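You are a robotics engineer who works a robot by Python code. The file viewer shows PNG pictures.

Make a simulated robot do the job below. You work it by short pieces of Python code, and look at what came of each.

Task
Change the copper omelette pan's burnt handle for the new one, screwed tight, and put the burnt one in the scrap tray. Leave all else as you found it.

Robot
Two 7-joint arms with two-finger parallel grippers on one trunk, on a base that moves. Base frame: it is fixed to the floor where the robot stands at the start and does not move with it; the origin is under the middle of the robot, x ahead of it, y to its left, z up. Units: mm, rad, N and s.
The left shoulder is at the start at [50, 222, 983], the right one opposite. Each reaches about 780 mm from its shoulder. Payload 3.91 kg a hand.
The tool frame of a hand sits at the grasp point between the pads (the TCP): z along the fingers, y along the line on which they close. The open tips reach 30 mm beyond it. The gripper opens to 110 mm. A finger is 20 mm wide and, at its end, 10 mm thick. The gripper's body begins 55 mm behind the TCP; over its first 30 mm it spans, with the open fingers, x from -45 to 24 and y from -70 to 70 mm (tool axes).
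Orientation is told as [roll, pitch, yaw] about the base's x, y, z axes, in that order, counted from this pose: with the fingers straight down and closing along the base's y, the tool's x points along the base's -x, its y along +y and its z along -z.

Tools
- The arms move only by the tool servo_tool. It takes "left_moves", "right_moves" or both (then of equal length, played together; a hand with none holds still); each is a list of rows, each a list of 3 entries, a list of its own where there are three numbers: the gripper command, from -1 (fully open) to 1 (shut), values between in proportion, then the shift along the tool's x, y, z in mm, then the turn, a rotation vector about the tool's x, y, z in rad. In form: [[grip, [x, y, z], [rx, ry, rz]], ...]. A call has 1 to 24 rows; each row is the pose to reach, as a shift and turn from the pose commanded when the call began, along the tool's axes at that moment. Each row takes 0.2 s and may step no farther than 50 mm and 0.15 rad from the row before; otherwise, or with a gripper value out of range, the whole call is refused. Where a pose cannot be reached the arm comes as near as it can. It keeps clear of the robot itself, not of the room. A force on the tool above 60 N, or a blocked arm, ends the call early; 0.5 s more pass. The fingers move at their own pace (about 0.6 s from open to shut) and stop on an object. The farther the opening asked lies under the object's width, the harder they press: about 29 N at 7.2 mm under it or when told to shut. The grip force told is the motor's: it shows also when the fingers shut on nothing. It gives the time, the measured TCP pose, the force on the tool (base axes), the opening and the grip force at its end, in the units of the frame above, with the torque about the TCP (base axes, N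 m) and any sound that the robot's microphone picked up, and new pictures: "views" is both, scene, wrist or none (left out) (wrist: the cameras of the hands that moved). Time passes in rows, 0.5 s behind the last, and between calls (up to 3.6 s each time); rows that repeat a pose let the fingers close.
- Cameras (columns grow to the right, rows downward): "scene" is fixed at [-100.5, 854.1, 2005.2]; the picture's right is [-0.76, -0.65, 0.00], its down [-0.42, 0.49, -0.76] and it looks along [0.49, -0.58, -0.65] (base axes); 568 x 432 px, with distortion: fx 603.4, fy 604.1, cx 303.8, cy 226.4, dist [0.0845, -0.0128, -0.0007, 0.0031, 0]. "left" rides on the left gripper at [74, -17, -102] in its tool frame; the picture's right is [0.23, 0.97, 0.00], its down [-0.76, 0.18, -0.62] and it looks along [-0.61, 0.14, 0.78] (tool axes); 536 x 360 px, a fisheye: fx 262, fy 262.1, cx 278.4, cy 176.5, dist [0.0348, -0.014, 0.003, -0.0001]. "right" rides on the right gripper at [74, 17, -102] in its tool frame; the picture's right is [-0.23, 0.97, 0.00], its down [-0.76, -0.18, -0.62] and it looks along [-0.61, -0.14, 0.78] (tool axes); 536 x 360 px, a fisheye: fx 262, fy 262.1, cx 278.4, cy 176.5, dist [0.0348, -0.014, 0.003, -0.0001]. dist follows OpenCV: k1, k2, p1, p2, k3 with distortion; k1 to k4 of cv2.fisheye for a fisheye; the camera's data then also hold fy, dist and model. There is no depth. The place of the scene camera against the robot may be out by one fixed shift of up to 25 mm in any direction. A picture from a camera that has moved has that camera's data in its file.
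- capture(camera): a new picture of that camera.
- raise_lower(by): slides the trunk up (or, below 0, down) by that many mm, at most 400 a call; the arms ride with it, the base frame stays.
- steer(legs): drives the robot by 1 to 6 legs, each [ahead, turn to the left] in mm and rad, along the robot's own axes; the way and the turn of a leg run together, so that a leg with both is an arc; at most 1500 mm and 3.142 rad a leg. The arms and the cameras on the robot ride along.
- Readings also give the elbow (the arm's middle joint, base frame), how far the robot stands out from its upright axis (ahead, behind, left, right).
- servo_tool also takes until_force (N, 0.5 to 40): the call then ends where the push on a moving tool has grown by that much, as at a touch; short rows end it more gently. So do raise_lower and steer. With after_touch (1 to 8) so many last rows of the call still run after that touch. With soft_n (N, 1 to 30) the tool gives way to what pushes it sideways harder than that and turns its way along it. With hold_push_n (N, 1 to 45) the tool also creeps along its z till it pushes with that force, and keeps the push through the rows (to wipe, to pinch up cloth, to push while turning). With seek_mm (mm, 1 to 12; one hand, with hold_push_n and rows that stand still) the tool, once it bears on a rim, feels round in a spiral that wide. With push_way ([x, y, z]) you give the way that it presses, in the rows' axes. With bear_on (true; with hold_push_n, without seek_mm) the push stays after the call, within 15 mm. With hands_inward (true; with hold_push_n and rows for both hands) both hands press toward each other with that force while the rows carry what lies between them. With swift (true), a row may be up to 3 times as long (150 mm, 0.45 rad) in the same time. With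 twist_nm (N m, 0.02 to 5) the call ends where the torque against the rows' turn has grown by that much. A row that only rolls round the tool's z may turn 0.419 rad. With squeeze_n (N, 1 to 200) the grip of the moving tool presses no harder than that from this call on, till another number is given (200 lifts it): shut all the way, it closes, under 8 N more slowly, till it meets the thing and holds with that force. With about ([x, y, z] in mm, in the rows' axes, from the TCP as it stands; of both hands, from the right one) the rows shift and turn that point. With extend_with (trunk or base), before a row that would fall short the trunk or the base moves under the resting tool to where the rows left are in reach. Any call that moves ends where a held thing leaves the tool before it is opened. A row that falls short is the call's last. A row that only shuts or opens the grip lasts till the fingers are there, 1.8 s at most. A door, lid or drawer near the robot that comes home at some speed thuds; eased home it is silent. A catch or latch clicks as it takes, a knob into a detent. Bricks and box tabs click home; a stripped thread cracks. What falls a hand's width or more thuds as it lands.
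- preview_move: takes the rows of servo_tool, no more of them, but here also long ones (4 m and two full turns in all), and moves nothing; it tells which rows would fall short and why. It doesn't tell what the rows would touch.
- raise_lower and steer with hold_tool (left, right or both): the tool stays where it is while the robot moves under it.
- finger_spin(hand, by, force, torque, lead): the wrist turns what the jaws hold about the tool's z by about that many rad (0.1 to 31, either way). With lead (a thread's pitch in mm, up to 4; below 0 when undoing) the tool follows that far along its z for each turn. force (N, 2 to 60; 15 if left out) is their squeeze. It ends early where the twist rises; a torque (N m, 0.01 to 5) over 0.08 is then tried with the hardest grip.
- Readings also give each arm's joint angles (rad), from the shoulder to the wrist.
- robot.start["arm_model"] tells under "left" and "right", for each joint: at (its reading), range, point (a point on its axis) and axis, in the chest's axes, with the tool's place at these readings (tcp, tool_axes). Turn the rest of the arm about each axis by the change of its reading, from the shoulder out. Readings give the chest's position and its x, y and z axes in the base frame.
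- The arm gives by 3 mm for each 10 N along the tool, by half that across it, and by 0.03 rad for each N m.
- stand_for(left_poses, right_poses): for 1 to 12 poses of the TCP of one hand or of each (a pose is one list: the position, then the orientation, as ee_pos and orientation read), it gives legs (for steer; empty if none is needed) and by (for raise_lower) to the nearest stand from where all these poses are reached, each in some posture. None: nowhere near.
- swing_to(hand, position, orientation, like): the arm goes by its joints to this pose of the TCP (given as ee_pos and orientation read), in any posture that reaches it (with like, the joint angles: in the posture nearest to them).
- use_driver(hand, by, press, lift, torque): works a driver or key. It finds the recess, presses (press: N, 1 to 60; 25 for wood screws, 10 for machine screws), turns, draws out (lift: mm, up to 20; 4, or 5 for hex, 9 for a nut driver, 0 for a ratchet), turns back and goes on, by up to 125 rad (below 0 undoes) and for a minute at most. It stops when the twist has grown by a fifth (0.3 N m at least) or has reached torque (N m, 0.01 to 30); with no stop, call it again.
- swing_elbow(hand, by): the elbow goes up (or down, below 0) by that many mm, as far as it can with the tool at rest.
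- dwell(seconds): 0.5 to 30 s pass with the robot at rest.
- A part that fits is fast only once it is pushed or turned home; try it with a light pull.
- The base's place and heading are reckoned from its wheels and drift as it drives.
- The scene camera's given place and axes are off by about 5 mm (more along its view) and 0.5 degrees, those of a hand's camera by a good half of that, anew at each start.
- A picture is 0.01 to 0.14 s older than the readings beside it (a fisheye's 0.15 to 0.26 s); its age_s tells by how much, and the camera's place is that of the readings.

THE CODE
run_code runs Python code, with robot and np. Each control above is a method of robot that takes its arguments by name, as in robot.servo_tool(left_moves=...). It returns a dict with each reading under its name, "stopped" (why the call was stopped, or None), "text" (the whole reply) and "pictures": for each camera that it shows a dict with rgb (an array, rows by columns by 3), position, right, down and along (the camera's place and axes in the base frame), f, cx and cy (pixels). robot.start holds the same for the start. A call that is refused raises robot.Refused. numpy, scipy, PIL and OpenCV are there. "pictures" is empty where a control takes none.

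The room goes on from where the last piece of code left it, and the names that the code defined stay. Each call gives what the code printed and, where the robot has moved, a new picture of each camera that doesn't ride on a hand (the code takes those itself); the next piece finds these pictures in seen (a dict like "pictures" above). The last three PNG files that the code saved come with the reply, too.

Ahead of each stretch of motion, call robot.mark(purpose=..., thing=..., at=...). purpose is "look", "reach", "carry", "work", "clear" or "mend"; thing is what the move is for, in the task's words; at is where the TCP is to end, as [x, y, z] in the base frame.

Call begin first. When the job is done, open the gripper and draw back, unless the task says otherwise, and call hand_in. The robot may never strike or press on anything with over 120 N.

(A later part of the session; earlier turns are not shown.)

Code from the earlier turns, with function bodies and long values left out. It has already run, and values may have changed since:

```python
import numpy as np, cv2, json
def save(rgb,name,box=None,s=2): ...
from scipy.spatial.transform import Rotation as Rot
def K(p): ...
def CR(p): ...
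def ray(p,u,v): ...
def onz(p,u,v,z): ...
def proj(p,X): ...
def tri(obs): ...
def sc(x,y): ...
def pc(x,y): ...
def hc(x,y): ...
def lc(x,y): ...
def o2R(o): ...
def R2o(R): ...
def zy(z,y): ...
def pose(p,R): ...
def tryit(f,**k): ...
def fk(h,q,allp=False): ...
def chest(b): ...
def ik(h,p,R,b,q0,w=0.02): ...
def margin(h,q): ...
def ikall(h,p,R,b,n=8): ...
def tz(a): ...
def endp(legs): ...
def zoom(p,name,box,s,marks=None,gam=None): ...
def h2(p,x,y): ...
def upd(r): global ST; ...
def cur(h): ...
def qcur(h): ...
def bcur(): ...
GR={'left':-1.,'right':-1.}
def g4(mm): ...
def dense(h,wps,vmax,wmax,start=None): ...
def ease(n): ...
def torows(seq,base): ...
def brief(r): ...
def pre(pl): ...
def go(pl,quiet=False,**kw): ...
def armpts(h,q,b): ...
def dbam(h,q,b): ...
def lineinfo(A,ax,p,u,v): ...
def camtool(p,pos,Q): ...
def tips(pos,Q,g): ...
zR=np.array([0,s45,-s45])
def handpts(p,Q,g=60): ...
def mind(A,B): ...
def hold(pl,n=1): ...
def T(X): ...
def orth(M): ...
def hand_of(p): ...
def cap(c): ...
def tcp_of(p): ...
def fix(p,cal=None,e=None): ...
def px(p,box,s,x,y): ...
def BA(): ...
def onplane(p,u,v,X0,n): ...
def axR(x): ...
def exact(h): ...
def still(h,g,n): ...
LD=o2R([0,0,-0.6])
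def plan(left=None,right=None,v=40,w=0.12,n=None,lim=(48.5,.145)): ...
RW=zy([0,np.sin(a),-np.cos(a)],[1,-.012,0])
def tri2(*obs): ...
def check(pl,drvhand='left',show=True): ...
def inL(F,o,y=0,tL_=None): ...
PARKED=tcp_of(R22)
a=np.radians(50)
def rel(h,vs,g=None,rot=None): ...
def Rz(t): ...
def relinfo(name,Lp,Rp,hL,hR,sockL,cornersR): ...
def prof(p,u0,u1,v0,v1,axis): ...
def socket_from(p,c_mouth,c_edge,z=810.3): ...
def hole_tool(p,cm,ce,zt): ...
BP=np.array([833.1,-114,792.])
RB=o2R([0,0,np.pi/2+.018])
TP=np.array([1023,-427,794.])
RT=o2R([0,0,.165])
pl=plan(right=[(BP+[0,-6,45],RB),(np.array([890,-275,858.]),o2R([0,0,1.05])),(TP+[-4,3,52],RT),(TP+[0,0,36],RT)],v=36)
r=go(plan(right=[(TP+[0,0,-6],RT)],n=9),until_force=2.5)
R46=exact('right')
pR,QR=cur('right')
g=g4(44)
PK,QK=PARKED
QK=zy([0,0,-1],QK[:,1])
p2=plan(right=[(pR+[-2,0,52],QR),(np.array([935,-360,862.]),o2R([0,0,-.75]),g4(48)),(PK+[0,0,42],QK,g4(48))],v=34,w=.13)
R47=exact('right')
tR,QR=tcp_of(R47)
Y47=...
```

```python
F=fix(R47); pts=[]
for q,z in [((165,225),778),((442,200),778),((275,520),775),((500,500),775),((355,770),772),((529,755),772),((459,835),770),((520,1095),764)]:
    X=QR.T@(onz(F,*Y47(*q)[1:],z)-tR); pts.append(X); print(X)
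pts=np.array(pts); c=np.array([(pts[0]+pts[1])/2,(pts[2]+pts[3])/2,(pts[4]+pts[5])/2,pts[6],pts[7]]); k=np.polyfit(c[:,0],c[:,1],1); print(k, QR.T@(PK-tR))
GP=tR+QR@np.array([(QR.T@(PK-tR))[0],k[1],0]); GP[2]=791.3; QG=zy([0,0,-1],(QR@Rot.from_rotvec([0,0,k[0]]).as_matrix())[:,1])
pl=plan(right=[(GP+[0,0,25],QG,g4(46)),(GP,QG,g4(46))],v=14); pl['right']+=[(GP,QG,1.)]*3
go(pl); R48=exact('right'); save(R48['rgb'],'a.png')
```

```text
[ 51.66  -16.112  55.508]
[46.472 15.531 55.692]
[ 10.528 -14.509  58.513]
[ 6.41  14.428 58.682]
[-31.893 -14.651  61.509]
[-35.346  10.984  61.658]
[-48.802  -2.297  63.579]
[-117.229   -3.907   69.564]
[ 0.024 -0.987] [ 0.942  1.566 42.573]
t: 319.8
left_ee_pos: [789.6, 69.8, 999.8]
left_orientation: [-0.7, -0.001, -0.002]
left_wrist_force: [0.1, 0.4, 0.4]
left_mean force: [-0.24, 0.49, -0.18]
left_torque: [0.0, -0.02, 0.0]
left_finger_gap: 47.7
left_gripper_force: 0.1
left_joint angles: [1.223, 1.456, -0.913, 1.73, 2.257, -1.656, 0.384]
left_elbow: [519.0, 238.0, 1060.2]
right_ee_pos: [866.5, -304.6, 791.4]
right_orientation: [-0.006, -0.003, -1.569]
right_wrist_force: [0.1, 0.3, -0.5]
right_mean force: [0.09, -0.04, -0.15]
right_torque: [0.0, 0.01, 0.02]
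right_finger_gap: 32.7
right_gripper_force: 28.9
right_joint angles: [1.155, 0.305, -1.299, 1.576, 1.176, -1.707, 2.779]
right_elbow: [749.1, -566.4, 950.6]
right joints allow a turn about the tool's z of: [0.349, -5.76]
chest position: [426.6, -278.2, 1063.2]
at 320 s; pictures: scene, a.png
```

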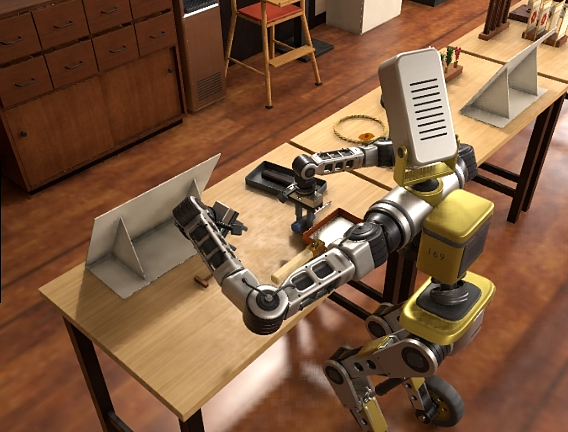

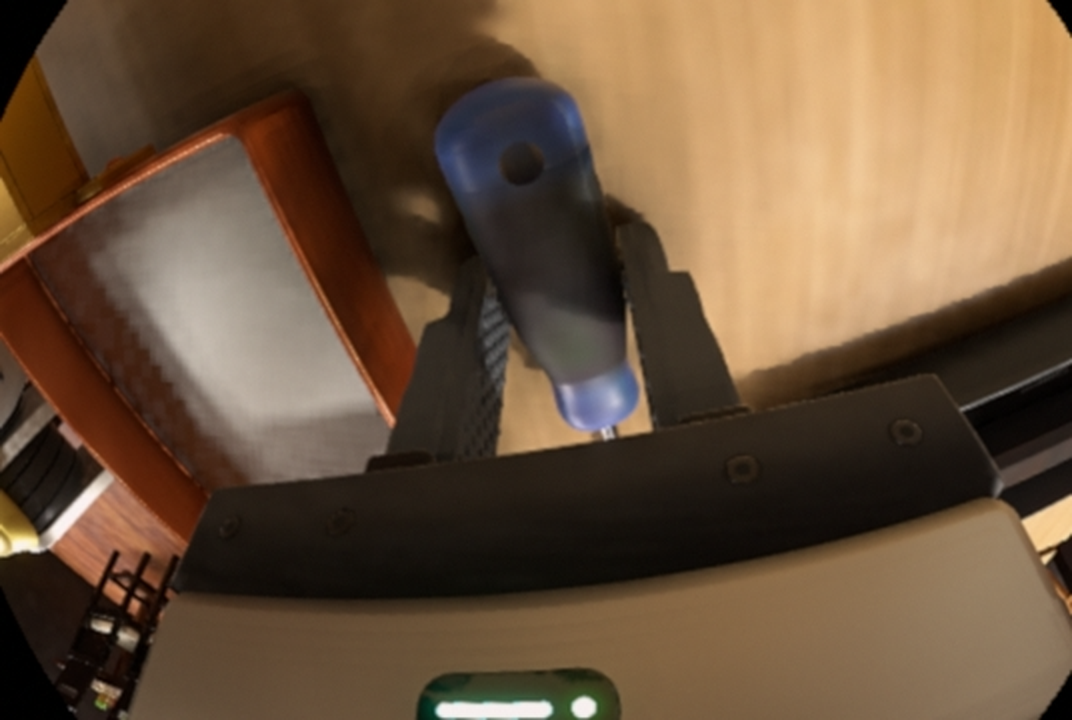

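```python
R48z=zoom(R48,'b.png',(200,20,360,225),5,gam=.7); tR,QR=tcp_of(R48); F=fix(R48); pts=[]
for q,z in [((437,140),14),((584,112),14),((556,400),20),((639,393),20),((609,435),21)]:
    _,u,v=h2(R48,*q); X=QR.T@(onplane(F,u,v,tR+QR[:,2]*z,QR[:,2])-tR); pts.append(X); print(X)
c=np.array([(pts[0]+pts[1])/2,(pts[2]+pts[3])/2,pts[4]]); kD=np.polyfit(c[:,0],c[:,1],1); print(kD)
def axF(x): return np.array([x,np.polyval(kD,x),18-0.062*x])
PH2=np.array([825,-277,969.]); RH2=zy(zR,[1,0,0])
def Lpose(x,p,Q):
    d=Q@(axF(-100)-axF(0)); return p+Q@axF(x),zy(d,Q[:,2])
pre_p,pre_Q=Lpose(108,PH2,RH2)
robot.mark(purpose='carry',thing='screwdriver',at=[825,-277,969])
pR,QR=cur('right')
pl=plan(right=[(pR+[-2,0,45],QR),(PH2+[12,-22,-50],o2R([0,.45,-1.57])),(PH2,RH2)],left=[(pre_p+[-5,70,25],pre_Q,g4(50)),(pre_p,pre_Q,g4(50))],v=26)
for (pL_,QL_,gl),(pR_,QR_,gr) in zip(pl['left'],pl['right']):
    drv=[(pR_+QR_@axF(x),16 if x>-45 else 4) for x in (50,20,-10,-40,-90,-148)]
    print(round(mind(handpts(pL_,QL_,50),handpts(pR_,QR_,32)+drv)),drv[-1][0].round(),end='; ')
r=pre(pl)
if 'every row' in r['text']:
    go(hold(pl)); L49=exact('left'); R49=exact('right'); save(L49['rgb'],'a.png'); save(R49['rgb'],'b.png')
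```

```text
[ 48.115 -17.345  14.   ]
[46.084 15.462 14.   ]
[-40.145 -11.341  20.   ]
[-43.461  14.873  20.   ]
[-61.633   2.211  21.   ]
[-0.029  0.459]
229 [ 870. -453.  768.]; 215 [ 870. -453.  780.]; 189 [ 869. -453.  800.]; 167 [ 867. -451.  811.]; 146 [ 862. -447.  816.]; 125 [ 855. -440.  821.]; 106 [ 849. -432.  825.]; 88 [ 843. -423.  829.]; 73 [ 839. -411.  833.]; 58 [ 835. -396.  837.]; 49 [ 832. -378.  842.]; 28 [ 830. -366.  844.]; 22 [ 830. -362.  845.]; 13 rows
every row is in reach
t: 322.8
left_ee_pos: [822.5, -193.7, 1038.0]
left_orientation: [-0.721, -0.025, 0.024]
left_wrist_force: [-0.1, 1.2, -0.6]
left_torque: [0.02, -0.01, -0.02]
left_finger_gap: 50.5
left_gripper_force: 0.1
left_joint angles: [1.419, 0.808, -0.983, 1.948, 1.92, -1.381, 1.169]
left_elbow: [686.4, 151.8, 1044.6]
right_ee_pos: [825.4, -277.4, 970.5]
right_orientation: [-0.004, 0.784, -1.573]
right_wrist_force: [-0.2, 0.1, -0.9]
right_torque: [0.02, 0.03, 0.0]
right_finger_gap: 32.7
right_gripper_force: 29.5
right_joint angles: [1.051, 0.511, -0.794, 1.958, 1.548, -1.431, 2.829]
right_elbow: [719.1, -627.5, 950.0]
left joints allow a turn about the tool's z of: [4.189, -1.92]
right joints allow a turn about the tool's z of: [0.175, -5.76]
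chest position: [425.7, -277.9, 1067.7]
at 323 s; pictures: scene, a.png, b.png
```

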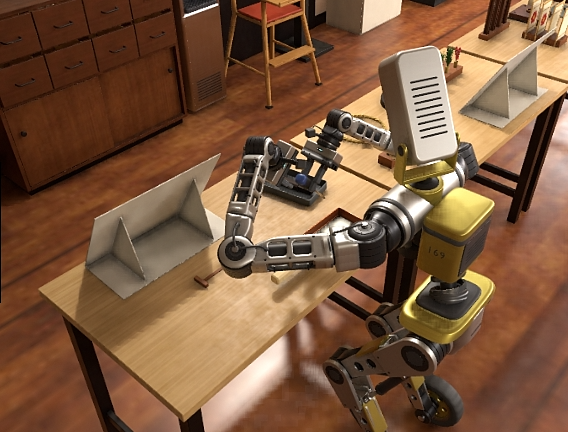

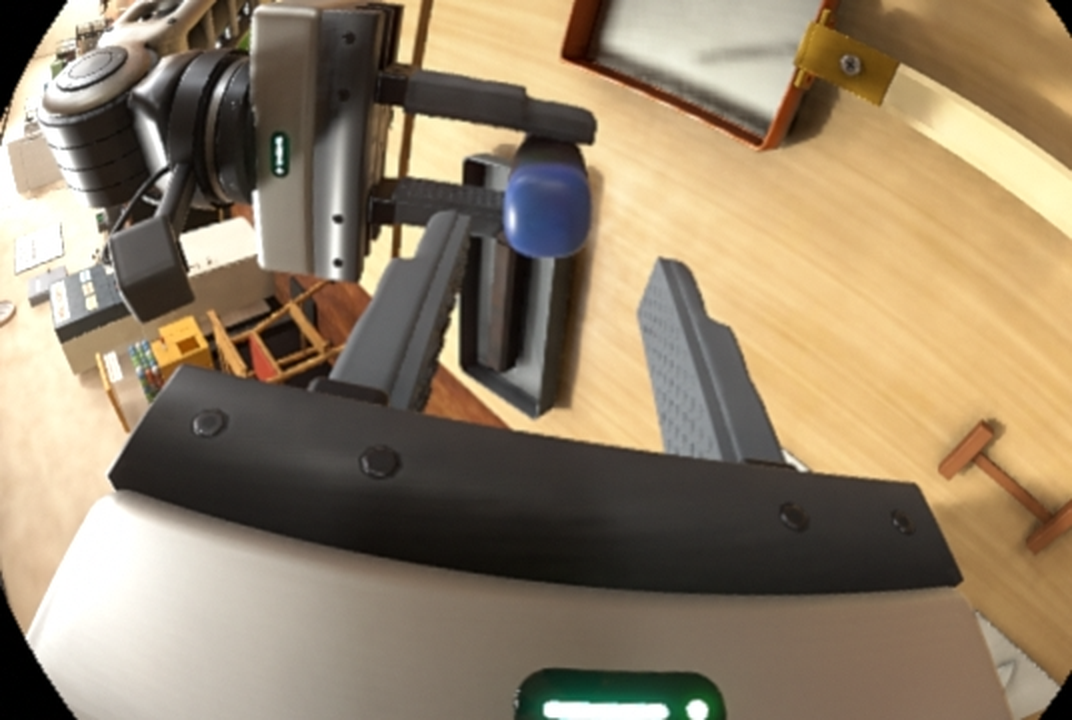

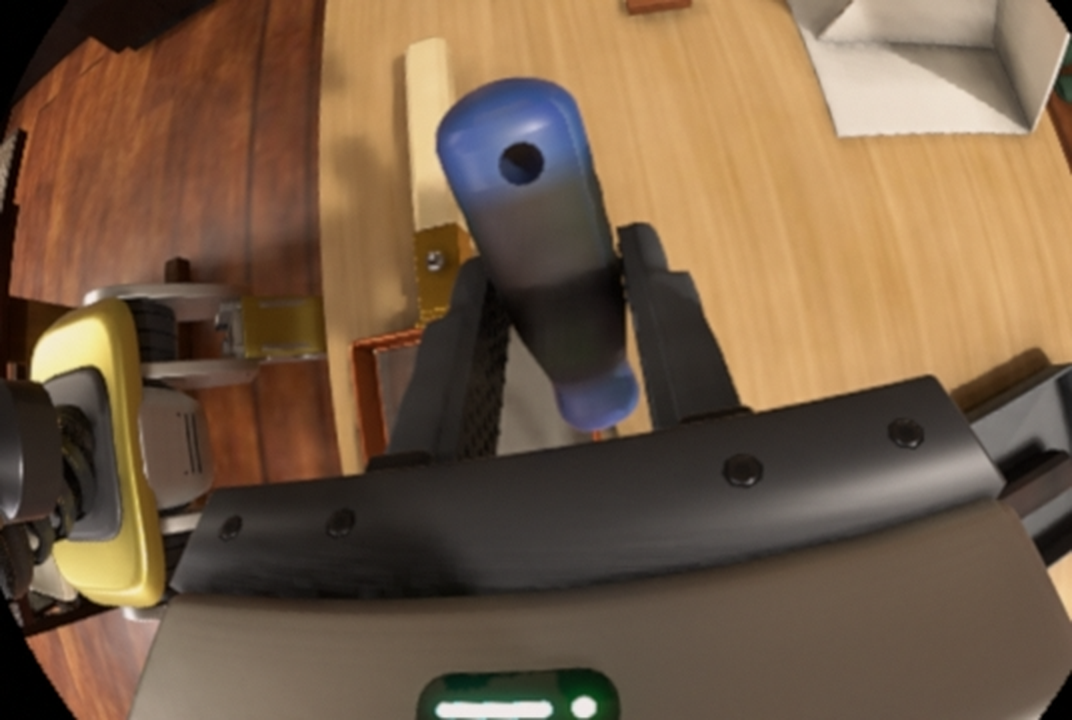

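```python
tR,QR=cur('right'); p1,Q1=Lpose(50,tR,QR); p2_,Q2=Lpose(24,tR,QR)
robot.mark(purpose='reach',thing='screwdriver',at=[float(x) for x in p2_])
go(plan(left=[(p1,Q1,g4(46))],v=20),quiet=True)
r=go(hold(plan(left=[(p2_,Q2,g4(46))],v=10)),until_force=4)
L50=exact('left'); R50=exact('right'); Z50=zoom(L50,'a.png',(215,50,345,230),6,gam=.8); Y50=zoom(R50,'b.png',(190,0,345,225),5,gam=.8)
tL,QL=cur('left'); tR,QR=cur('right'); print([QL.T@(tR+QR@axF(x)-tL) for x in (24,-148)])
```

```text
t: 326.2
left_ee_pos: [824.4, -247.2, 974.8]
left_orientation: [-0.727, -0.017, 0.023]
left_wrist_force: [-0.5, 1.0, 0.1]
left_torque: [0.0, 0.01, -0.02]
left_finger_gap: 46.6
left_gripper_force: 0.2
left_joint angles: [1.319, 0.684, -1.093, 1.969, 1.728, -1.241, 1.23]
left_elbow: [706.6, 121.6, 1012.4]
right_ee_pos: [826.2, -277.2, 969.7]
right_orientation: [0.005, 0.785, -1.568]
right_wrist_force: [-0.3, 0.1, -0.8]
right_torque: [0.01, 0.0, -0.01]
right_finger_gap: 32.7
right_gripper_force: 28.9
right_joint angles: [1.045, 0.515, -0.794, 1.963, 1.543, -1.424, 2.826]
right_elbow: [723.1, -627.3, 944.0]
left joints allow a turn about the tool's z of: [4.189, -1.745]
chest position: [425.6, -278.0, 1067.7]
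[array([ 0.344, -1.522,  0.383]), array([ -0.761,  -0.114, 172.778])]
at 326 s; pictures: scene, a.png, b.png
```

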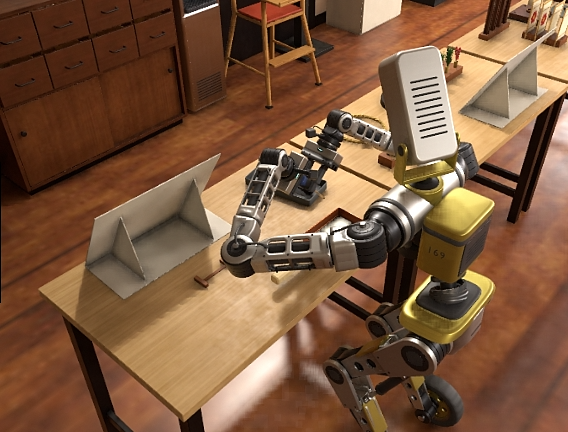

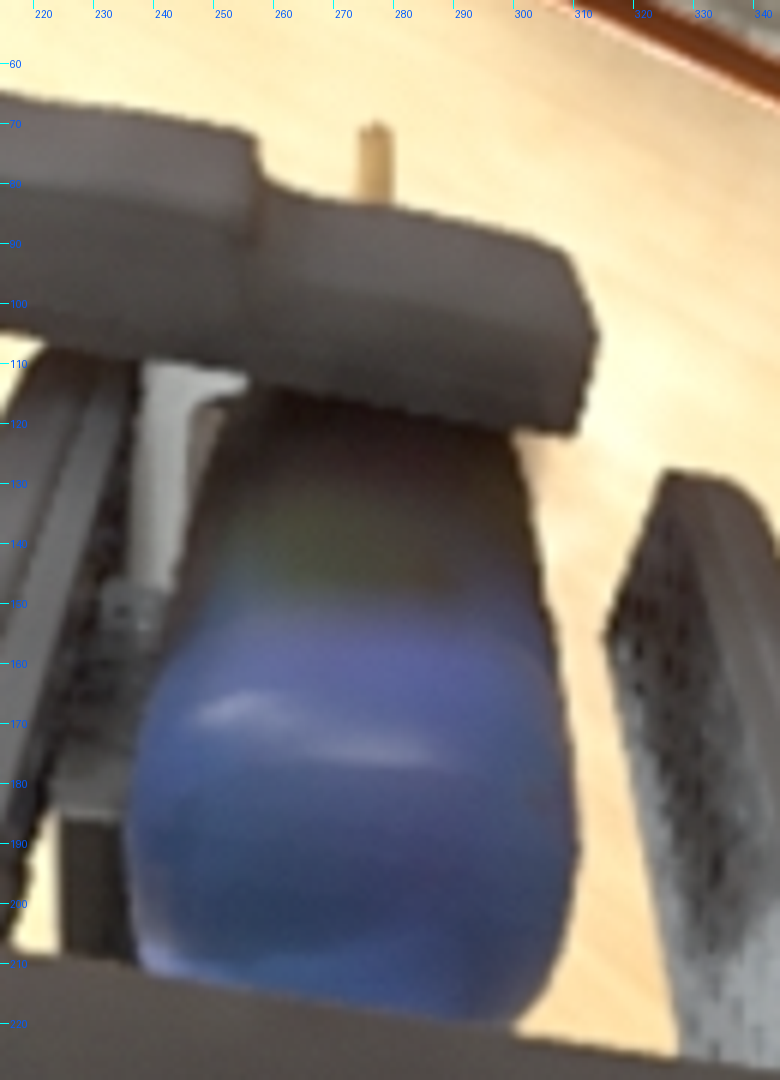

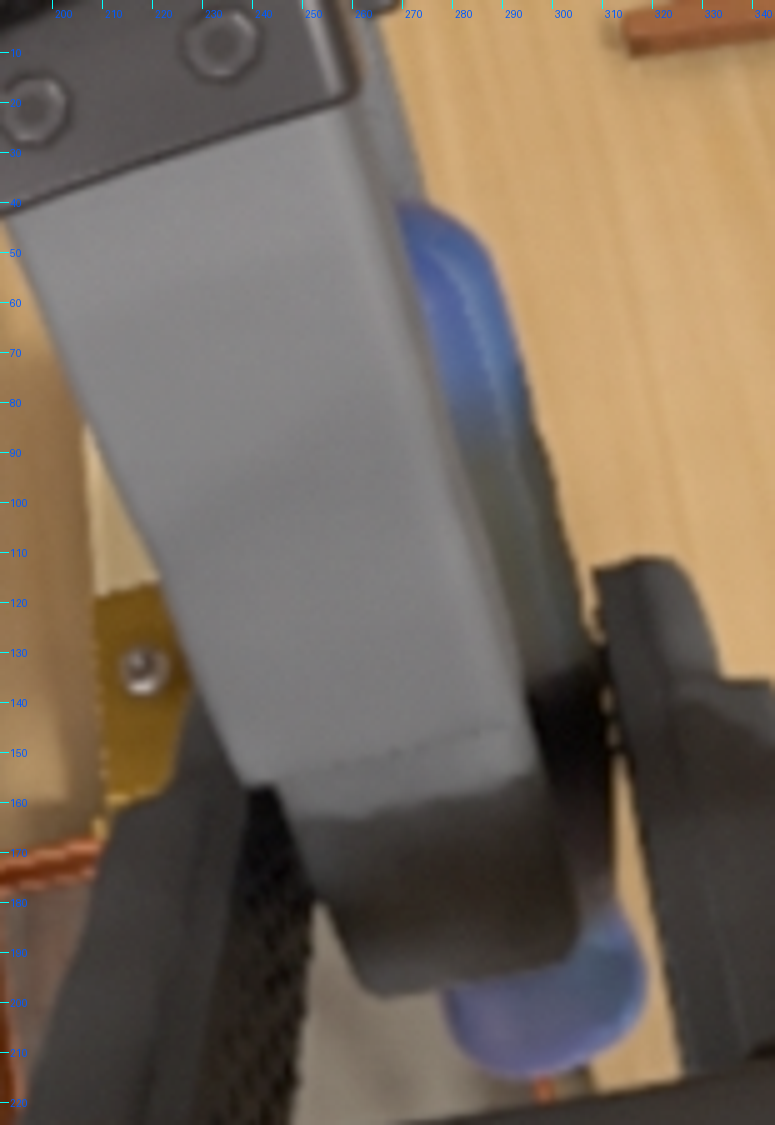

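```python
sh=[-0.8,-2.9,0]; ro=[-0.007,-0.013,0]
r=upd(robot.servo_tool(left_moves=[[g4(42),sh,ro]]+[[1,sh,ro]]*3)); GR['left']=1; print(r['left_finger_gap'],r['left_gripper_force'],r['left_wrist_force'],r['right_wrist_force'],r['right_finger_gap'])
assert 27<r['left_finger_gap']<31
exact('left'); exact('right'); HAND3={h:cur(h) for h in GR}
pL,QL=cur('left'); pR,QR=cur('right')
g=g4(54); GR['right']=g
robot.mark(purpose='clear',thing='screwdriver',at=[float(x) for x in pR-QR[:,2]*58])
go({'right':[(pR,QR,g)]*2+[(pR-QR[:,2]*z,QR,g) for z in (8,28,48,58)]})
L51=exact('left'); R51=exact('right'); save(L51['rgb'],'a.png'); save(R51['rgb'],'b.png')
```

```text
29.1 29.2 [-0.8, 1.8, -0.1] [1.6, -2.6, -0.1] 32.7
t: 329.2
left_ee_pos: [826.0, -252.1, 976.3]
left_orientation: [-0.718, -0.024, 0.03]
left_wrist_force: [-0.1, 0.2, 0.9]
left_torque: [0.02, -0.01, 0.0]
left_finger_gap: 29.1
left_gripper_force: 28.4
left_joint angles: [1.33, 0.668, -1.1, 1.965, 1.712, -1.246, 1.25]
left_elbow: [708.0, 118.6, 1017.0]
right_ee_pos: [825.6, -318.9, 1011.9]
right_orientation: [0.0, 0.789, -1.569]
right_wrist_force: [0.7, -0.8, -0.7]
right_torque: [0.02, -0.01, -0.01]
right_finger_gap: 53.4
right_gripper_force: 0.1
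right_joint angles: [1.105, 0.597, -0.693, 1.965, 1.686, -1.511, 2.815]
right_elbow: [715.1, -650.9, 966.5]
right joints allow a turn about the tool's z of: [0.175, -5.76]
chest position: [425.6, -278.0, 1067.7]
at 329 s; pictures: scene, a.png, b.png
```

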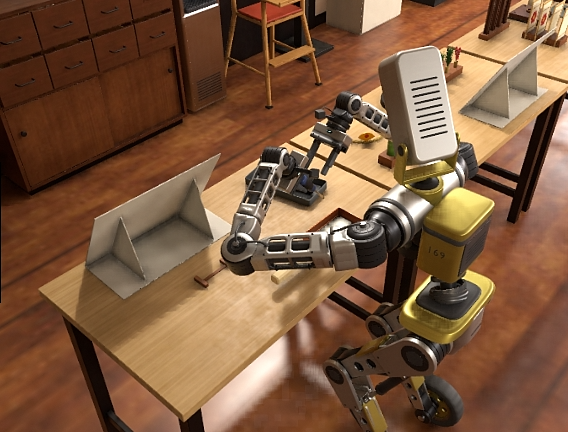

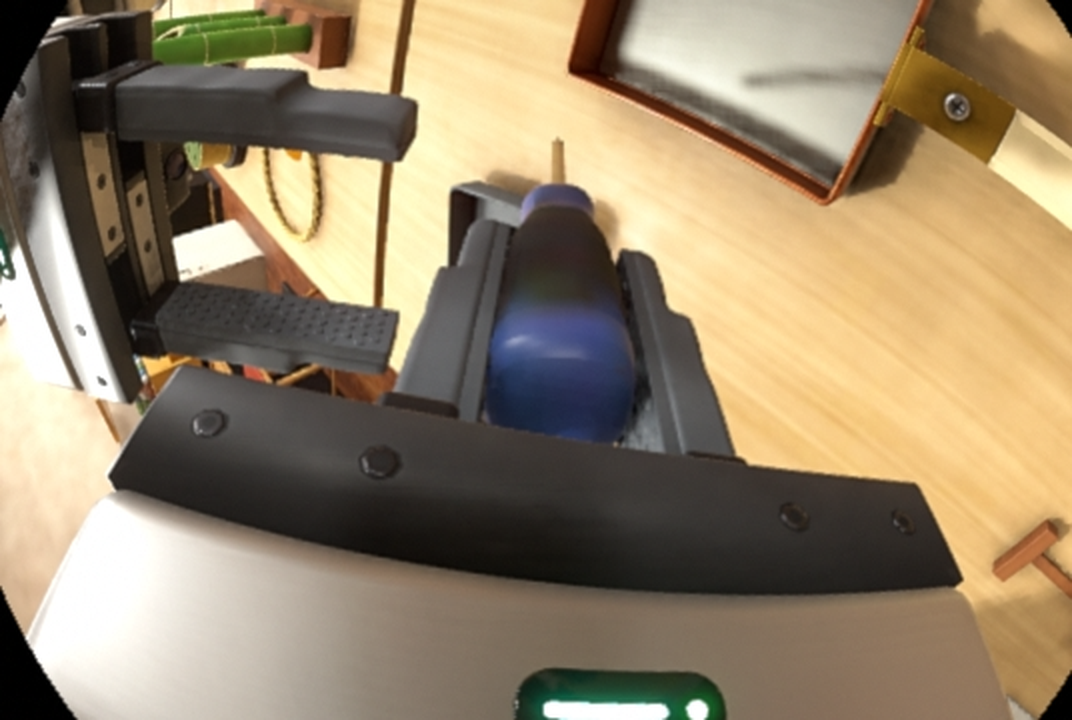

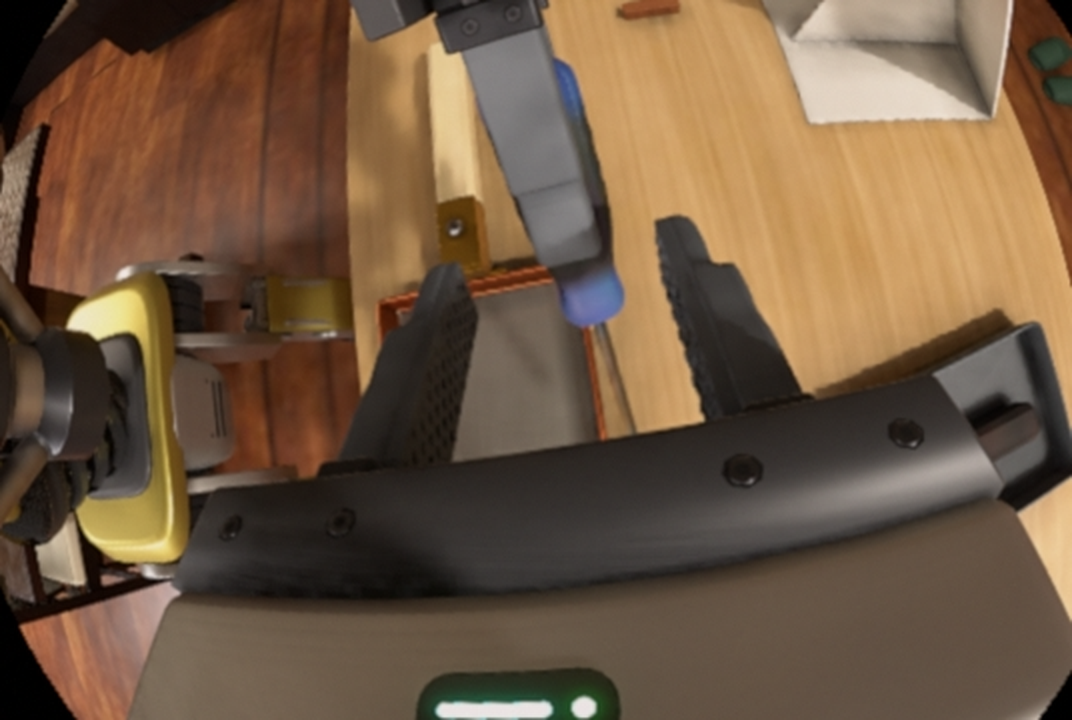

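```python
F=fix(L51); c1=onz(F,*h2(L51,569,71)[1:],792); c2=onz(F,*h2(L51,825,205)[1:],792); sc_=onz(F,*h2(L51,957,106)[1:],817); print(c1,c2,sc_)
pL,QL=cur('left'); pR,QR=cur('right')
PW=np.array([813.5,-300,800.]); PD=np.array([741.5,-201,817+172+16])
pl=plan(left=[(np.array([790,-212,1008.]),o2R([-.3,0,-.3])),(PD,LD)],right=[(pR+[0,-35,-5],QR,g4(40)),(np.array([818,-350,920.]),RW,g4(30)),(PW+[0,-8,32],RW,g4(26))],v=26,w=.1)
check(pl); r=pre(pl)
```

```text
[ 811.19  -411.357  792.   ] [ 816.322 -236.972  792.   ] [ 742.454 -201.548  817.   ]
(33, 0.56, 0, 0.2, 0, array([ 832., -360.,  848.]))
(47, 0.57, 0, 0.23, 0, array([ 825., -348.,  848.]))
(60, 0.58, 0, 0.26, 0, array([ 814., -328.,  849.]))
(60, 0.5, 0, 0.3, 0, array([ 803., -308.,  849.]))
(65, 0.41, 0, 0.34, 0, array([ 792., -288.,  848.]))
(71, 0.34, 0, 0.4, 0, array([ 781., -270.,  846.]))
(77, 0.28, 0, 0.45, 0, array([ 772., -253.,  843.]))
(81, 0.24, 0, 0.47, 0, array([ 764., -238.,  840.]))
(85, 0.2, 0, 0.49, 0, array([ 756., -224.,  838.]))
(87, 0.16, 0, 0.5, 0, array([ 748., -211.,  836.]))
(89, 0.14, 0, 0.51, 0, array([ 743., -203.,  834.]))
(90, 0.13, 0, 0.51, 0, array([ 742., -201.,  834.]))
{'left': array([ 1.679,  0.49 , -1.216,  2.076,  1.861, -1.873,  1.031]), 'right': array([ 0.617,  0.655, -0.783,  1.976,  1.445, -1.174,  2.488])}
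12 rows
every row is in reach
at 329 s; pictures: scene
```

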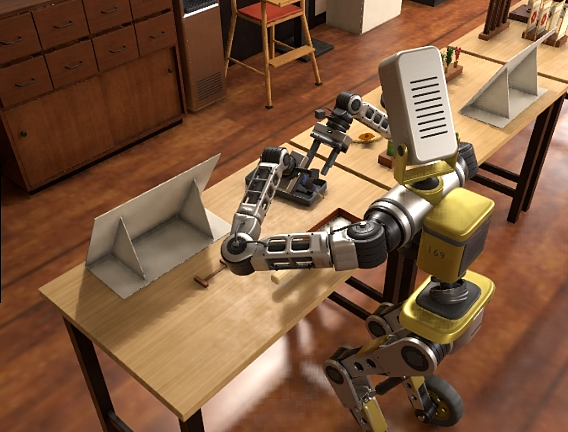

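```python
robot.mark(purpose='reach',thing='copper omelette pan and its screw',at=[813,-300,800])
go(hold(pl))
L52=exact('left'); R52=exact('right'); Z52=zoom(L52,'a.png',(235,30,325,100),12); Y52=zoom(R52,'b.png',(100,0,330,225),5)
```

```text
t: 332.2
left_ee_pos: [740.6, -201.6, 1004.3]
left_orientation: [-0.001, -0.003, -0.596]
left_wrist_force: [-0.3, 0.4, -0.8]
left_torque: [0.0, 0.03, -0.01]
left_finger_gap: 29.1
left_gripper_force: 29.1
left_joint angles: [1.808, 0.531, -1.363, 2.089, 1.913, -1.742, 0.995]
left_elbow: [727.5, 84.1, 1138.6]
right_ee_pos: [815.3, -308.5, 829.6]
right_orientation: [-0.014, 0.871, -1.585]
right_wrist_force: [0.8, 0.0, 0.8]
right_torque: [0.02, -0.04, 0.02]
right_finger_gap: 26.7
right_gripper_force: 0.0
right_joint angles: [0.611, 0.653, -0.785, 1.963, 1.445, -1.173, 2.473]
right_elbow: [634.2, -665.5, 878.2]
left joints allow a turn about the tool's z of: [4.014, -2.094]
right joints allow a turn about the tool's z of: [0.524, -5.411]
chest position: [425.9, -278.2, 1069.8]
at 332 s; pictures: scene, a.png, b.png
```

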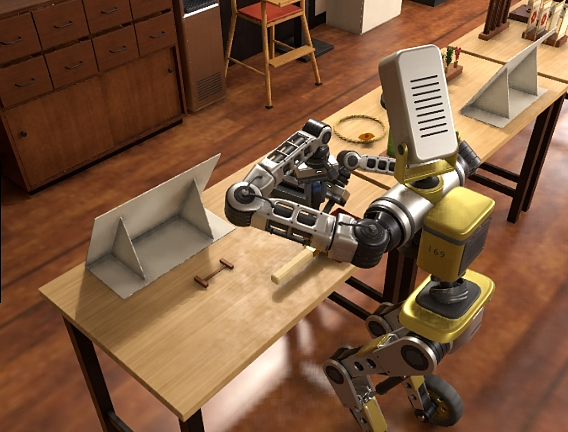

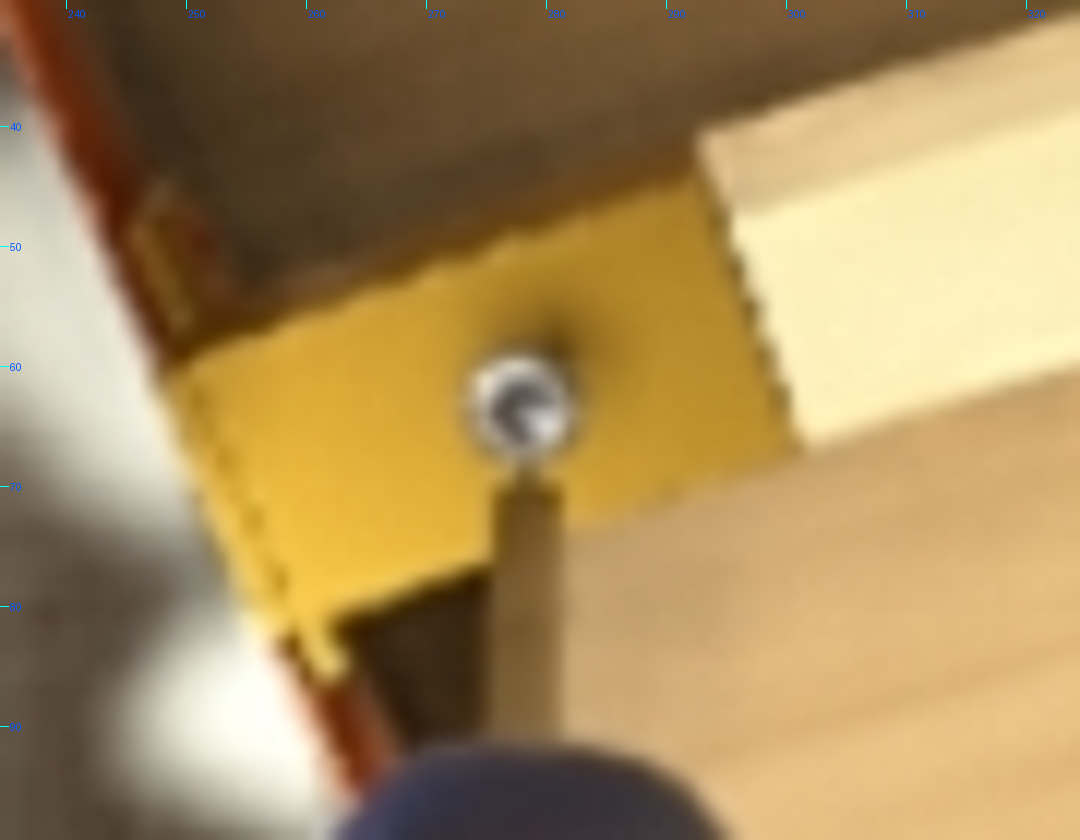

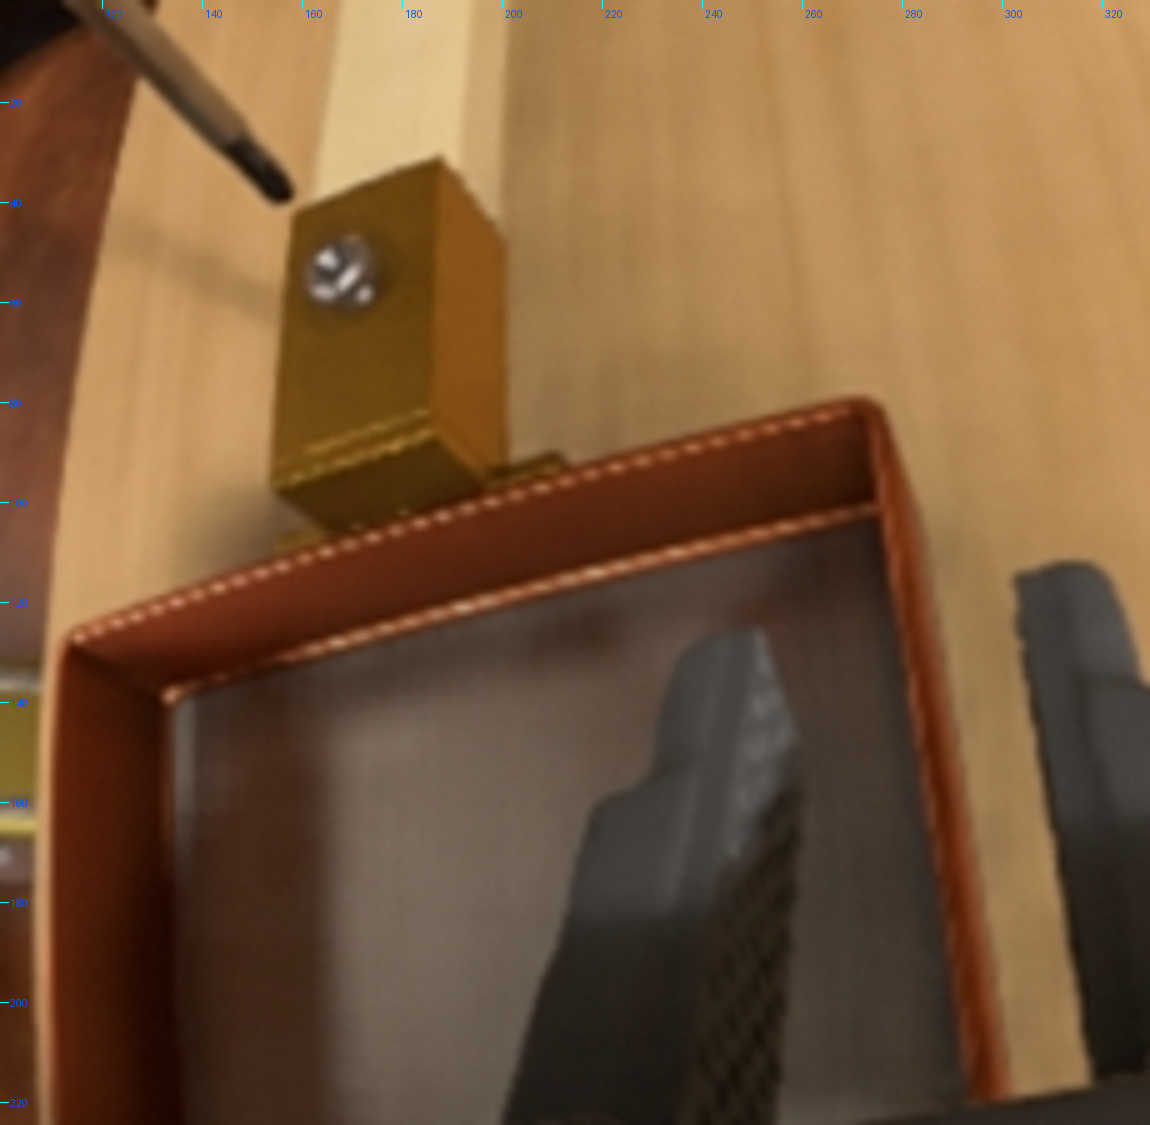

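```python
F=fix(R52); tR,QR=tcp_of(R52)
wl=np.array([onz(F,*Y52(*q)[1:],793.5) for q in [(876,450),(915,700),(968,1090)]]); print(wl)
kw=np.polyfit(wl[:,1],wl[:,0],1); print(kw)
sx=tri2(Y52(334,265),Z52(522,410)); tp=tri2(Y52(286,196),Z52(527,484)); tL,QL=tcp_of(L52); TIP=QL.T@(tp[0]-tL); print(sx,tp,TIP)
PW=np.array([np.polyval(kw,-300)+0.2,-300,800.3]); RW=zy([0,np.sin(a),-np.cos(a)],[1,-.015,0]); print(PW)
SCR=sx[0]; tgt=SCR+[0,0,6]-LD@TIP
pl=plan(right=[(PW,RW,g4(20))],left=[(tgt,LD)],v=10); 
r=go(pl,quiet=True,until_force=6)
if not r['stopped']:
    r=upd(robot.servo_tool(right_moves=still('right',g4(10),1)+still('right',1,3))); GR['right']=1
brief(r)
R53=exact('right'); L53=exact('left')
Y53=zoom(R53,'a.png',(100,0,180,70),13); Z53=zoom(L53,'b.png',(245,35,315,100),14)
```

```text
[[ 815.566 -246.388  793.5  ]
 [ 814.942 -283.172  793.5  ]
 [ 813.438 -332.28   793.5  ]]
[  0.025 821.86 ]
(array([ 742.628, -201.757,  815.023]), [0.6, 0.6]) (array([ 745.081, -202.185,  832.227]), [0.58, 0.58]) [ -3.454   0.902 173.565]
[ 814.529 -300.     800.3  ]
t: 335.6
left_ee_pos: [737.7, -199.6, 995.4]
left_orientation: [-0.001, -0.005, -0.606]
left_wrist_force: [-0.1, 0.4, -1.3]
left_mean force: [-0.06, -0.26, -0.72]
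left_torque: [0.04, -0.02, 0.01]
left_finger_gap: 29.1
left_gripper_force: 29.3
left_joint angles: [1.791, 0.532, -1.374, 2.112, 1.892, -1.728, 1.004]
left_elbow: [729.4, 83.6, 1130.0]
right_ee_pos: [812.4, -299.9, 802.1]
right_orientation: [-0.001, 0.875, -1.578]
right_wrist_force: [0.6, -0.1, -0.4]
right_mean force: [0.1, -0.14, 0.1]
right_torque: [-0.02, -0.05, -0.15]
right_finger_gap: 2.8
right_gripper_force: 29.1
right_joint angles: [0.562, 0.63, -0.815, 1.93, 1.395, -1.117, 2.429]
right_elbow: [628.6, -661.4, 869.0]
right joints allow a turn about the tool's z of: [0.524, -5.411]
chest position: [425.7, -278.2, 1069.7]
at 336 s; pictures: scene, a.png, b.png
```

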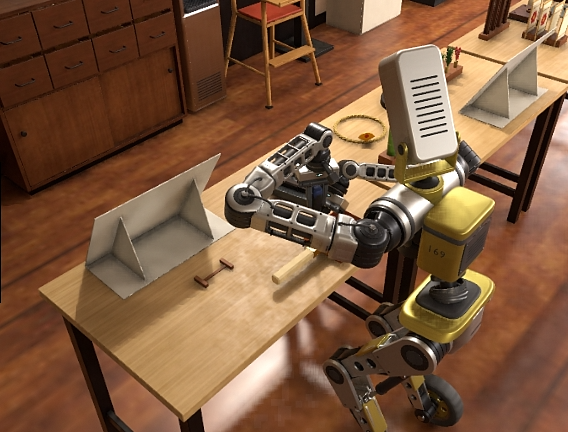

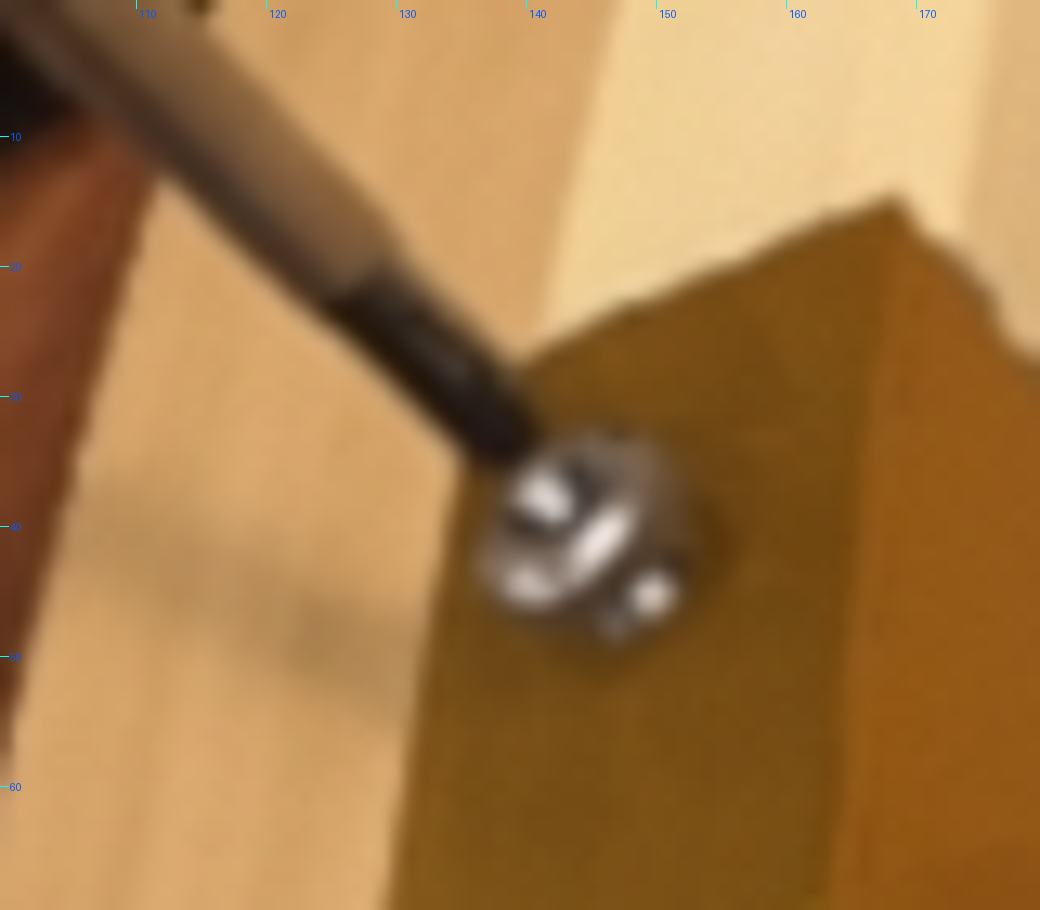

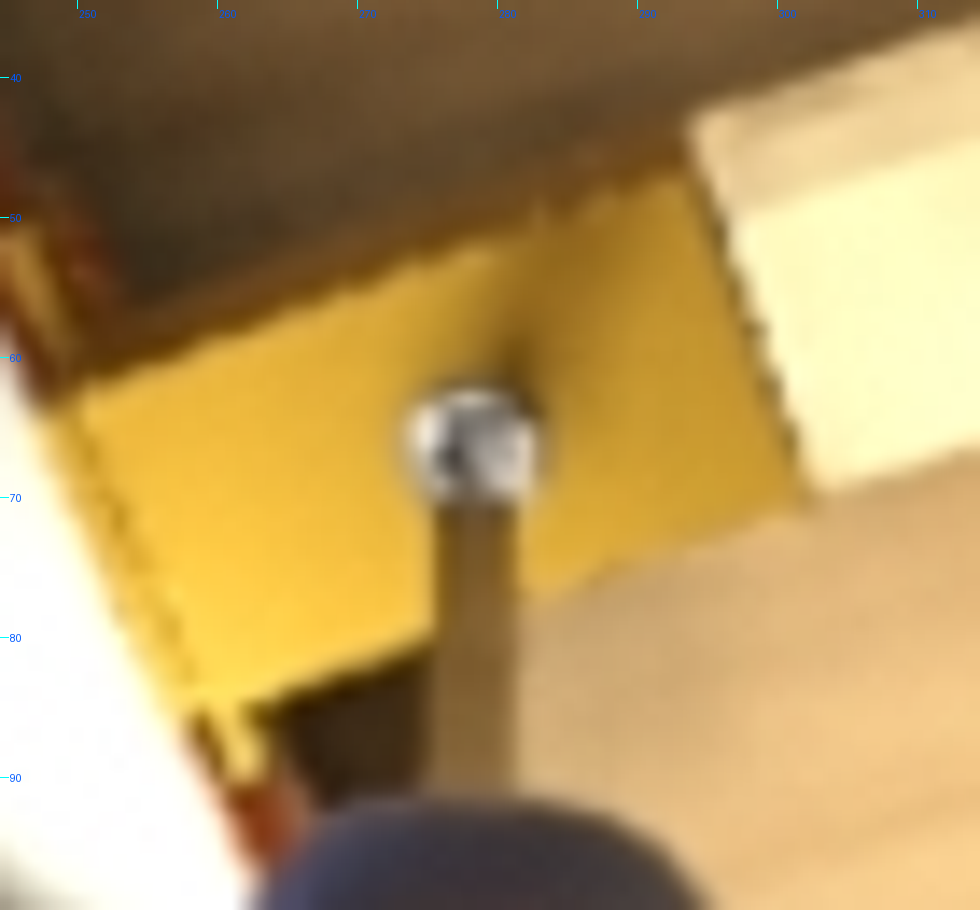

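```python
tp=tri2(Y53(522,452),Z53(476,488)); sx2=tri2(Y53(556,508),Z53(472,448)); d=sx2[0]-tp[0]; print(tp,sx2,d)
robot.mark(purpose='work',thing='screw of the new handle',at=[740,-201,988])
if np.linalg.norm(d[:2])>1.5:
    r=upd(robot.servo_tool(left_moves=rel('left',[[d[0]*.8,d[1]*.8,0.5]]*2)))
r=upd(robot.use_driver(hand='left',by=35,press=16,lift=4)); print(r['text'])
R54=exact('right'); L54=exact('left')
Y54=zoom(R54,'a.png',(100,0,180,70),13); Z54=zoom(L54,'b.png',(245,35,315,100),14)
```

```text
(array([ 740.774, -203.206,  823.039]), [0.16, 0.16]) (array([ 739.186, -202.666,  818.142]), [0.13, 0.13]) [-1.588  0.54  -4.897]
t: 392.8
left_ee_pos: [737.5, -200.5, 990.8]
left_orientation: [-0.006, 0.017, 2.326]
left_wrist_force: [-0.5, -0.6, -1.1]
left_torque: [-0.02, 0.01, 0.0]
left_finger_gap: 29.1
left_gripper_force: 28.6
left_joint angles: [1.676, 0.513, -1.262, 2.126, 1.829, -1.817, -2.314]
left_elbow: [736.9, 79.4, 1101.8]
right_ee_pos: [812.0, -299.7, 802.1]
right_orientation: [-0.001, 0.88, -1.578]
right_wrist_force: [-0.4, -0.1, 0.2]
right_torque: [0.05, -0.06, -0.06]
right_finger_gap: 2.8
right_gripper_force: 29.2
right_joint angles: [0.564, 0.63, -0.817, 1.93, 1.4, -1.117, 2.428]
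right_elbow: [626.0, -658.4, 864.8]
trunk travel left (down, up): [-311.0, 171.0]
robot x, y, heading: [428.0, -277.4, 0.012]
stands out: [441.0, 293.0, 416.0, 458.0]
chest position: [426.1, -278.3, 1069.8]
chest axes: [[0.9999, 0.0164, -0.0001], [-0.0164, 0.9999, 0.0], [0.0001, 0.0, 1.0]]
turned: 8.255
at 393 s; pictures: scene, a.png, b.png
```

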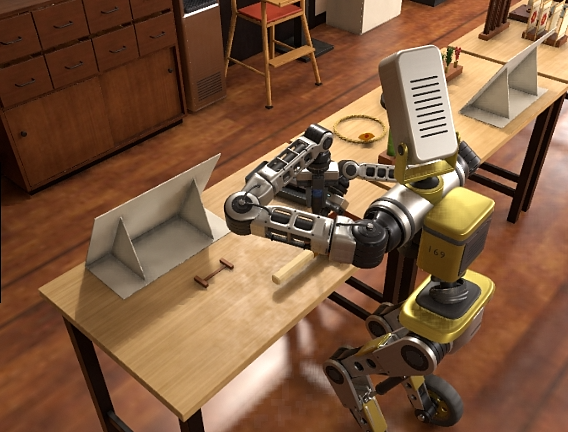

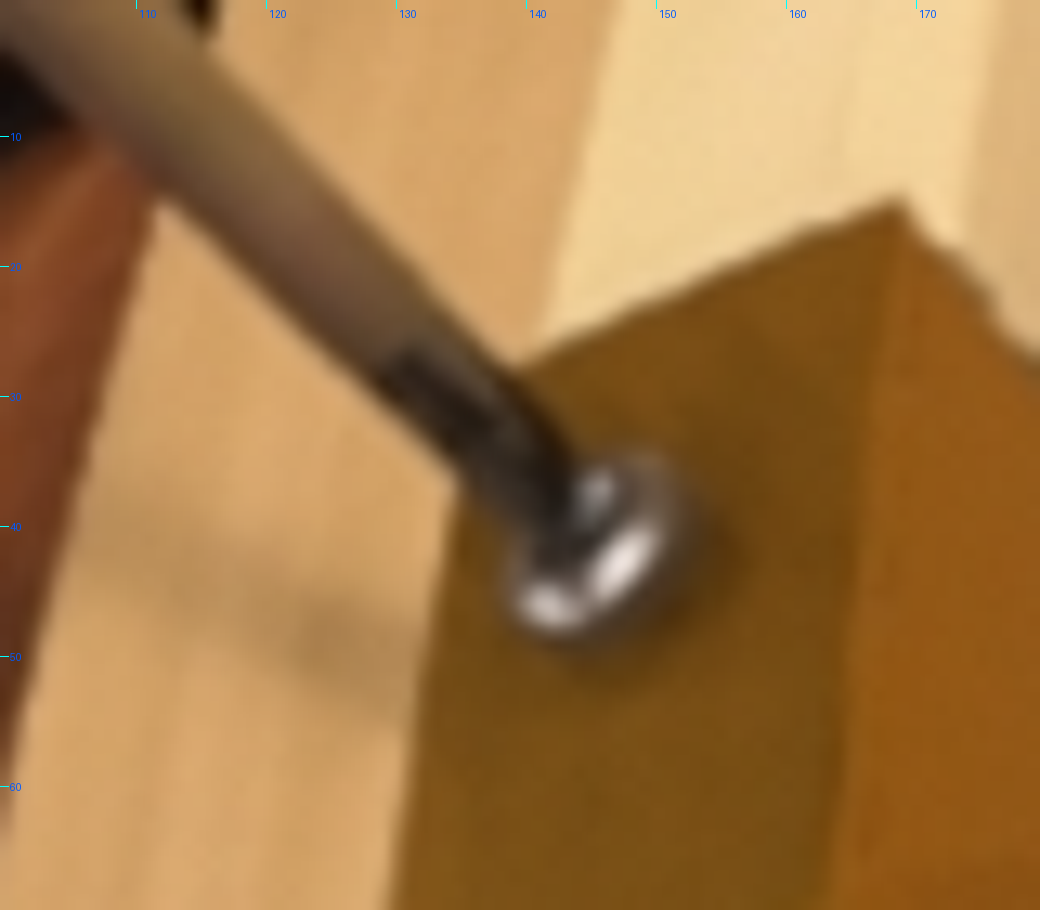

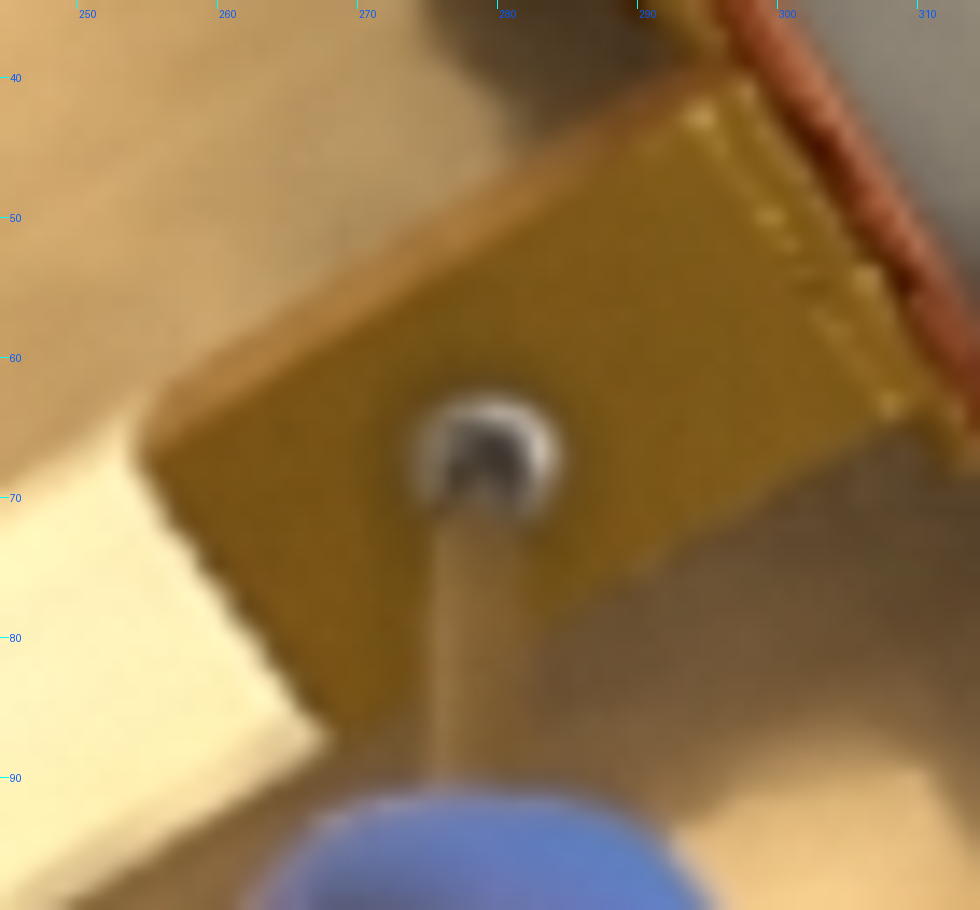

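```python
r=upd(robot.use_driver(hand='left',by=20,press=20,lift=4)); print(r['text'])
R55=exact('right'); L55=exact('left')
Y55=zoom(R55,'a.png',(100,0,180,70),13); Z55=zoom(L55,'b.png',(245,35,315,100),14)
```

```text
t: 418.0
left_ee_pos: [737.3, -201.5, 985.0]
left_orientation: [-0.003, 0.009, -1.244]
left_wrist_force: [0.4, 0.8, 0.9]
left_torque: [-0.02, 0.05, -0.01]
left_finger_gap: 29.1
left_gripper_force: 28.5
left_joint angles: [1.936, 0.538, -1.555, 2.11, 1.948, -1.592, 0.318]
left_elbow: [719.9, 84.9, 1161.0]
right_ee_pos: [811.8, -299.6, 802.1]
right_orientation: [0.0, 0.88, -1.578]
right_wrist_force: [0.4, 0.6, 0.2]
right_torque: [0.18, -0.07, 0.01]
right_finger_gap: 2.8
right_gripper_force: 28.9
right_joint angles: [0.562, 0.632, -0.817, 1.932, 1.398, -1.115, 2.429]
right_elbow: [626.2, -659.6, 867.2]
trunk travel left (down, up): [-312.0, 171.0]
robot x, y, heading: [428.0, -277.5, 0.012]
stands out: [441.0, 293.0, 413.0, 458.0]
chest position: [426.1, -278.3, 1069.6]
chest axes: [[0.9999, 0.0164, -0.0001], [-0.0164, 0.9999, 0.0001], [0.0001, -0.0001, 1.0]]
turned: 6.667
stopped: the twist has grown
at 418 s; pictures: scene, a.png, b.png
```

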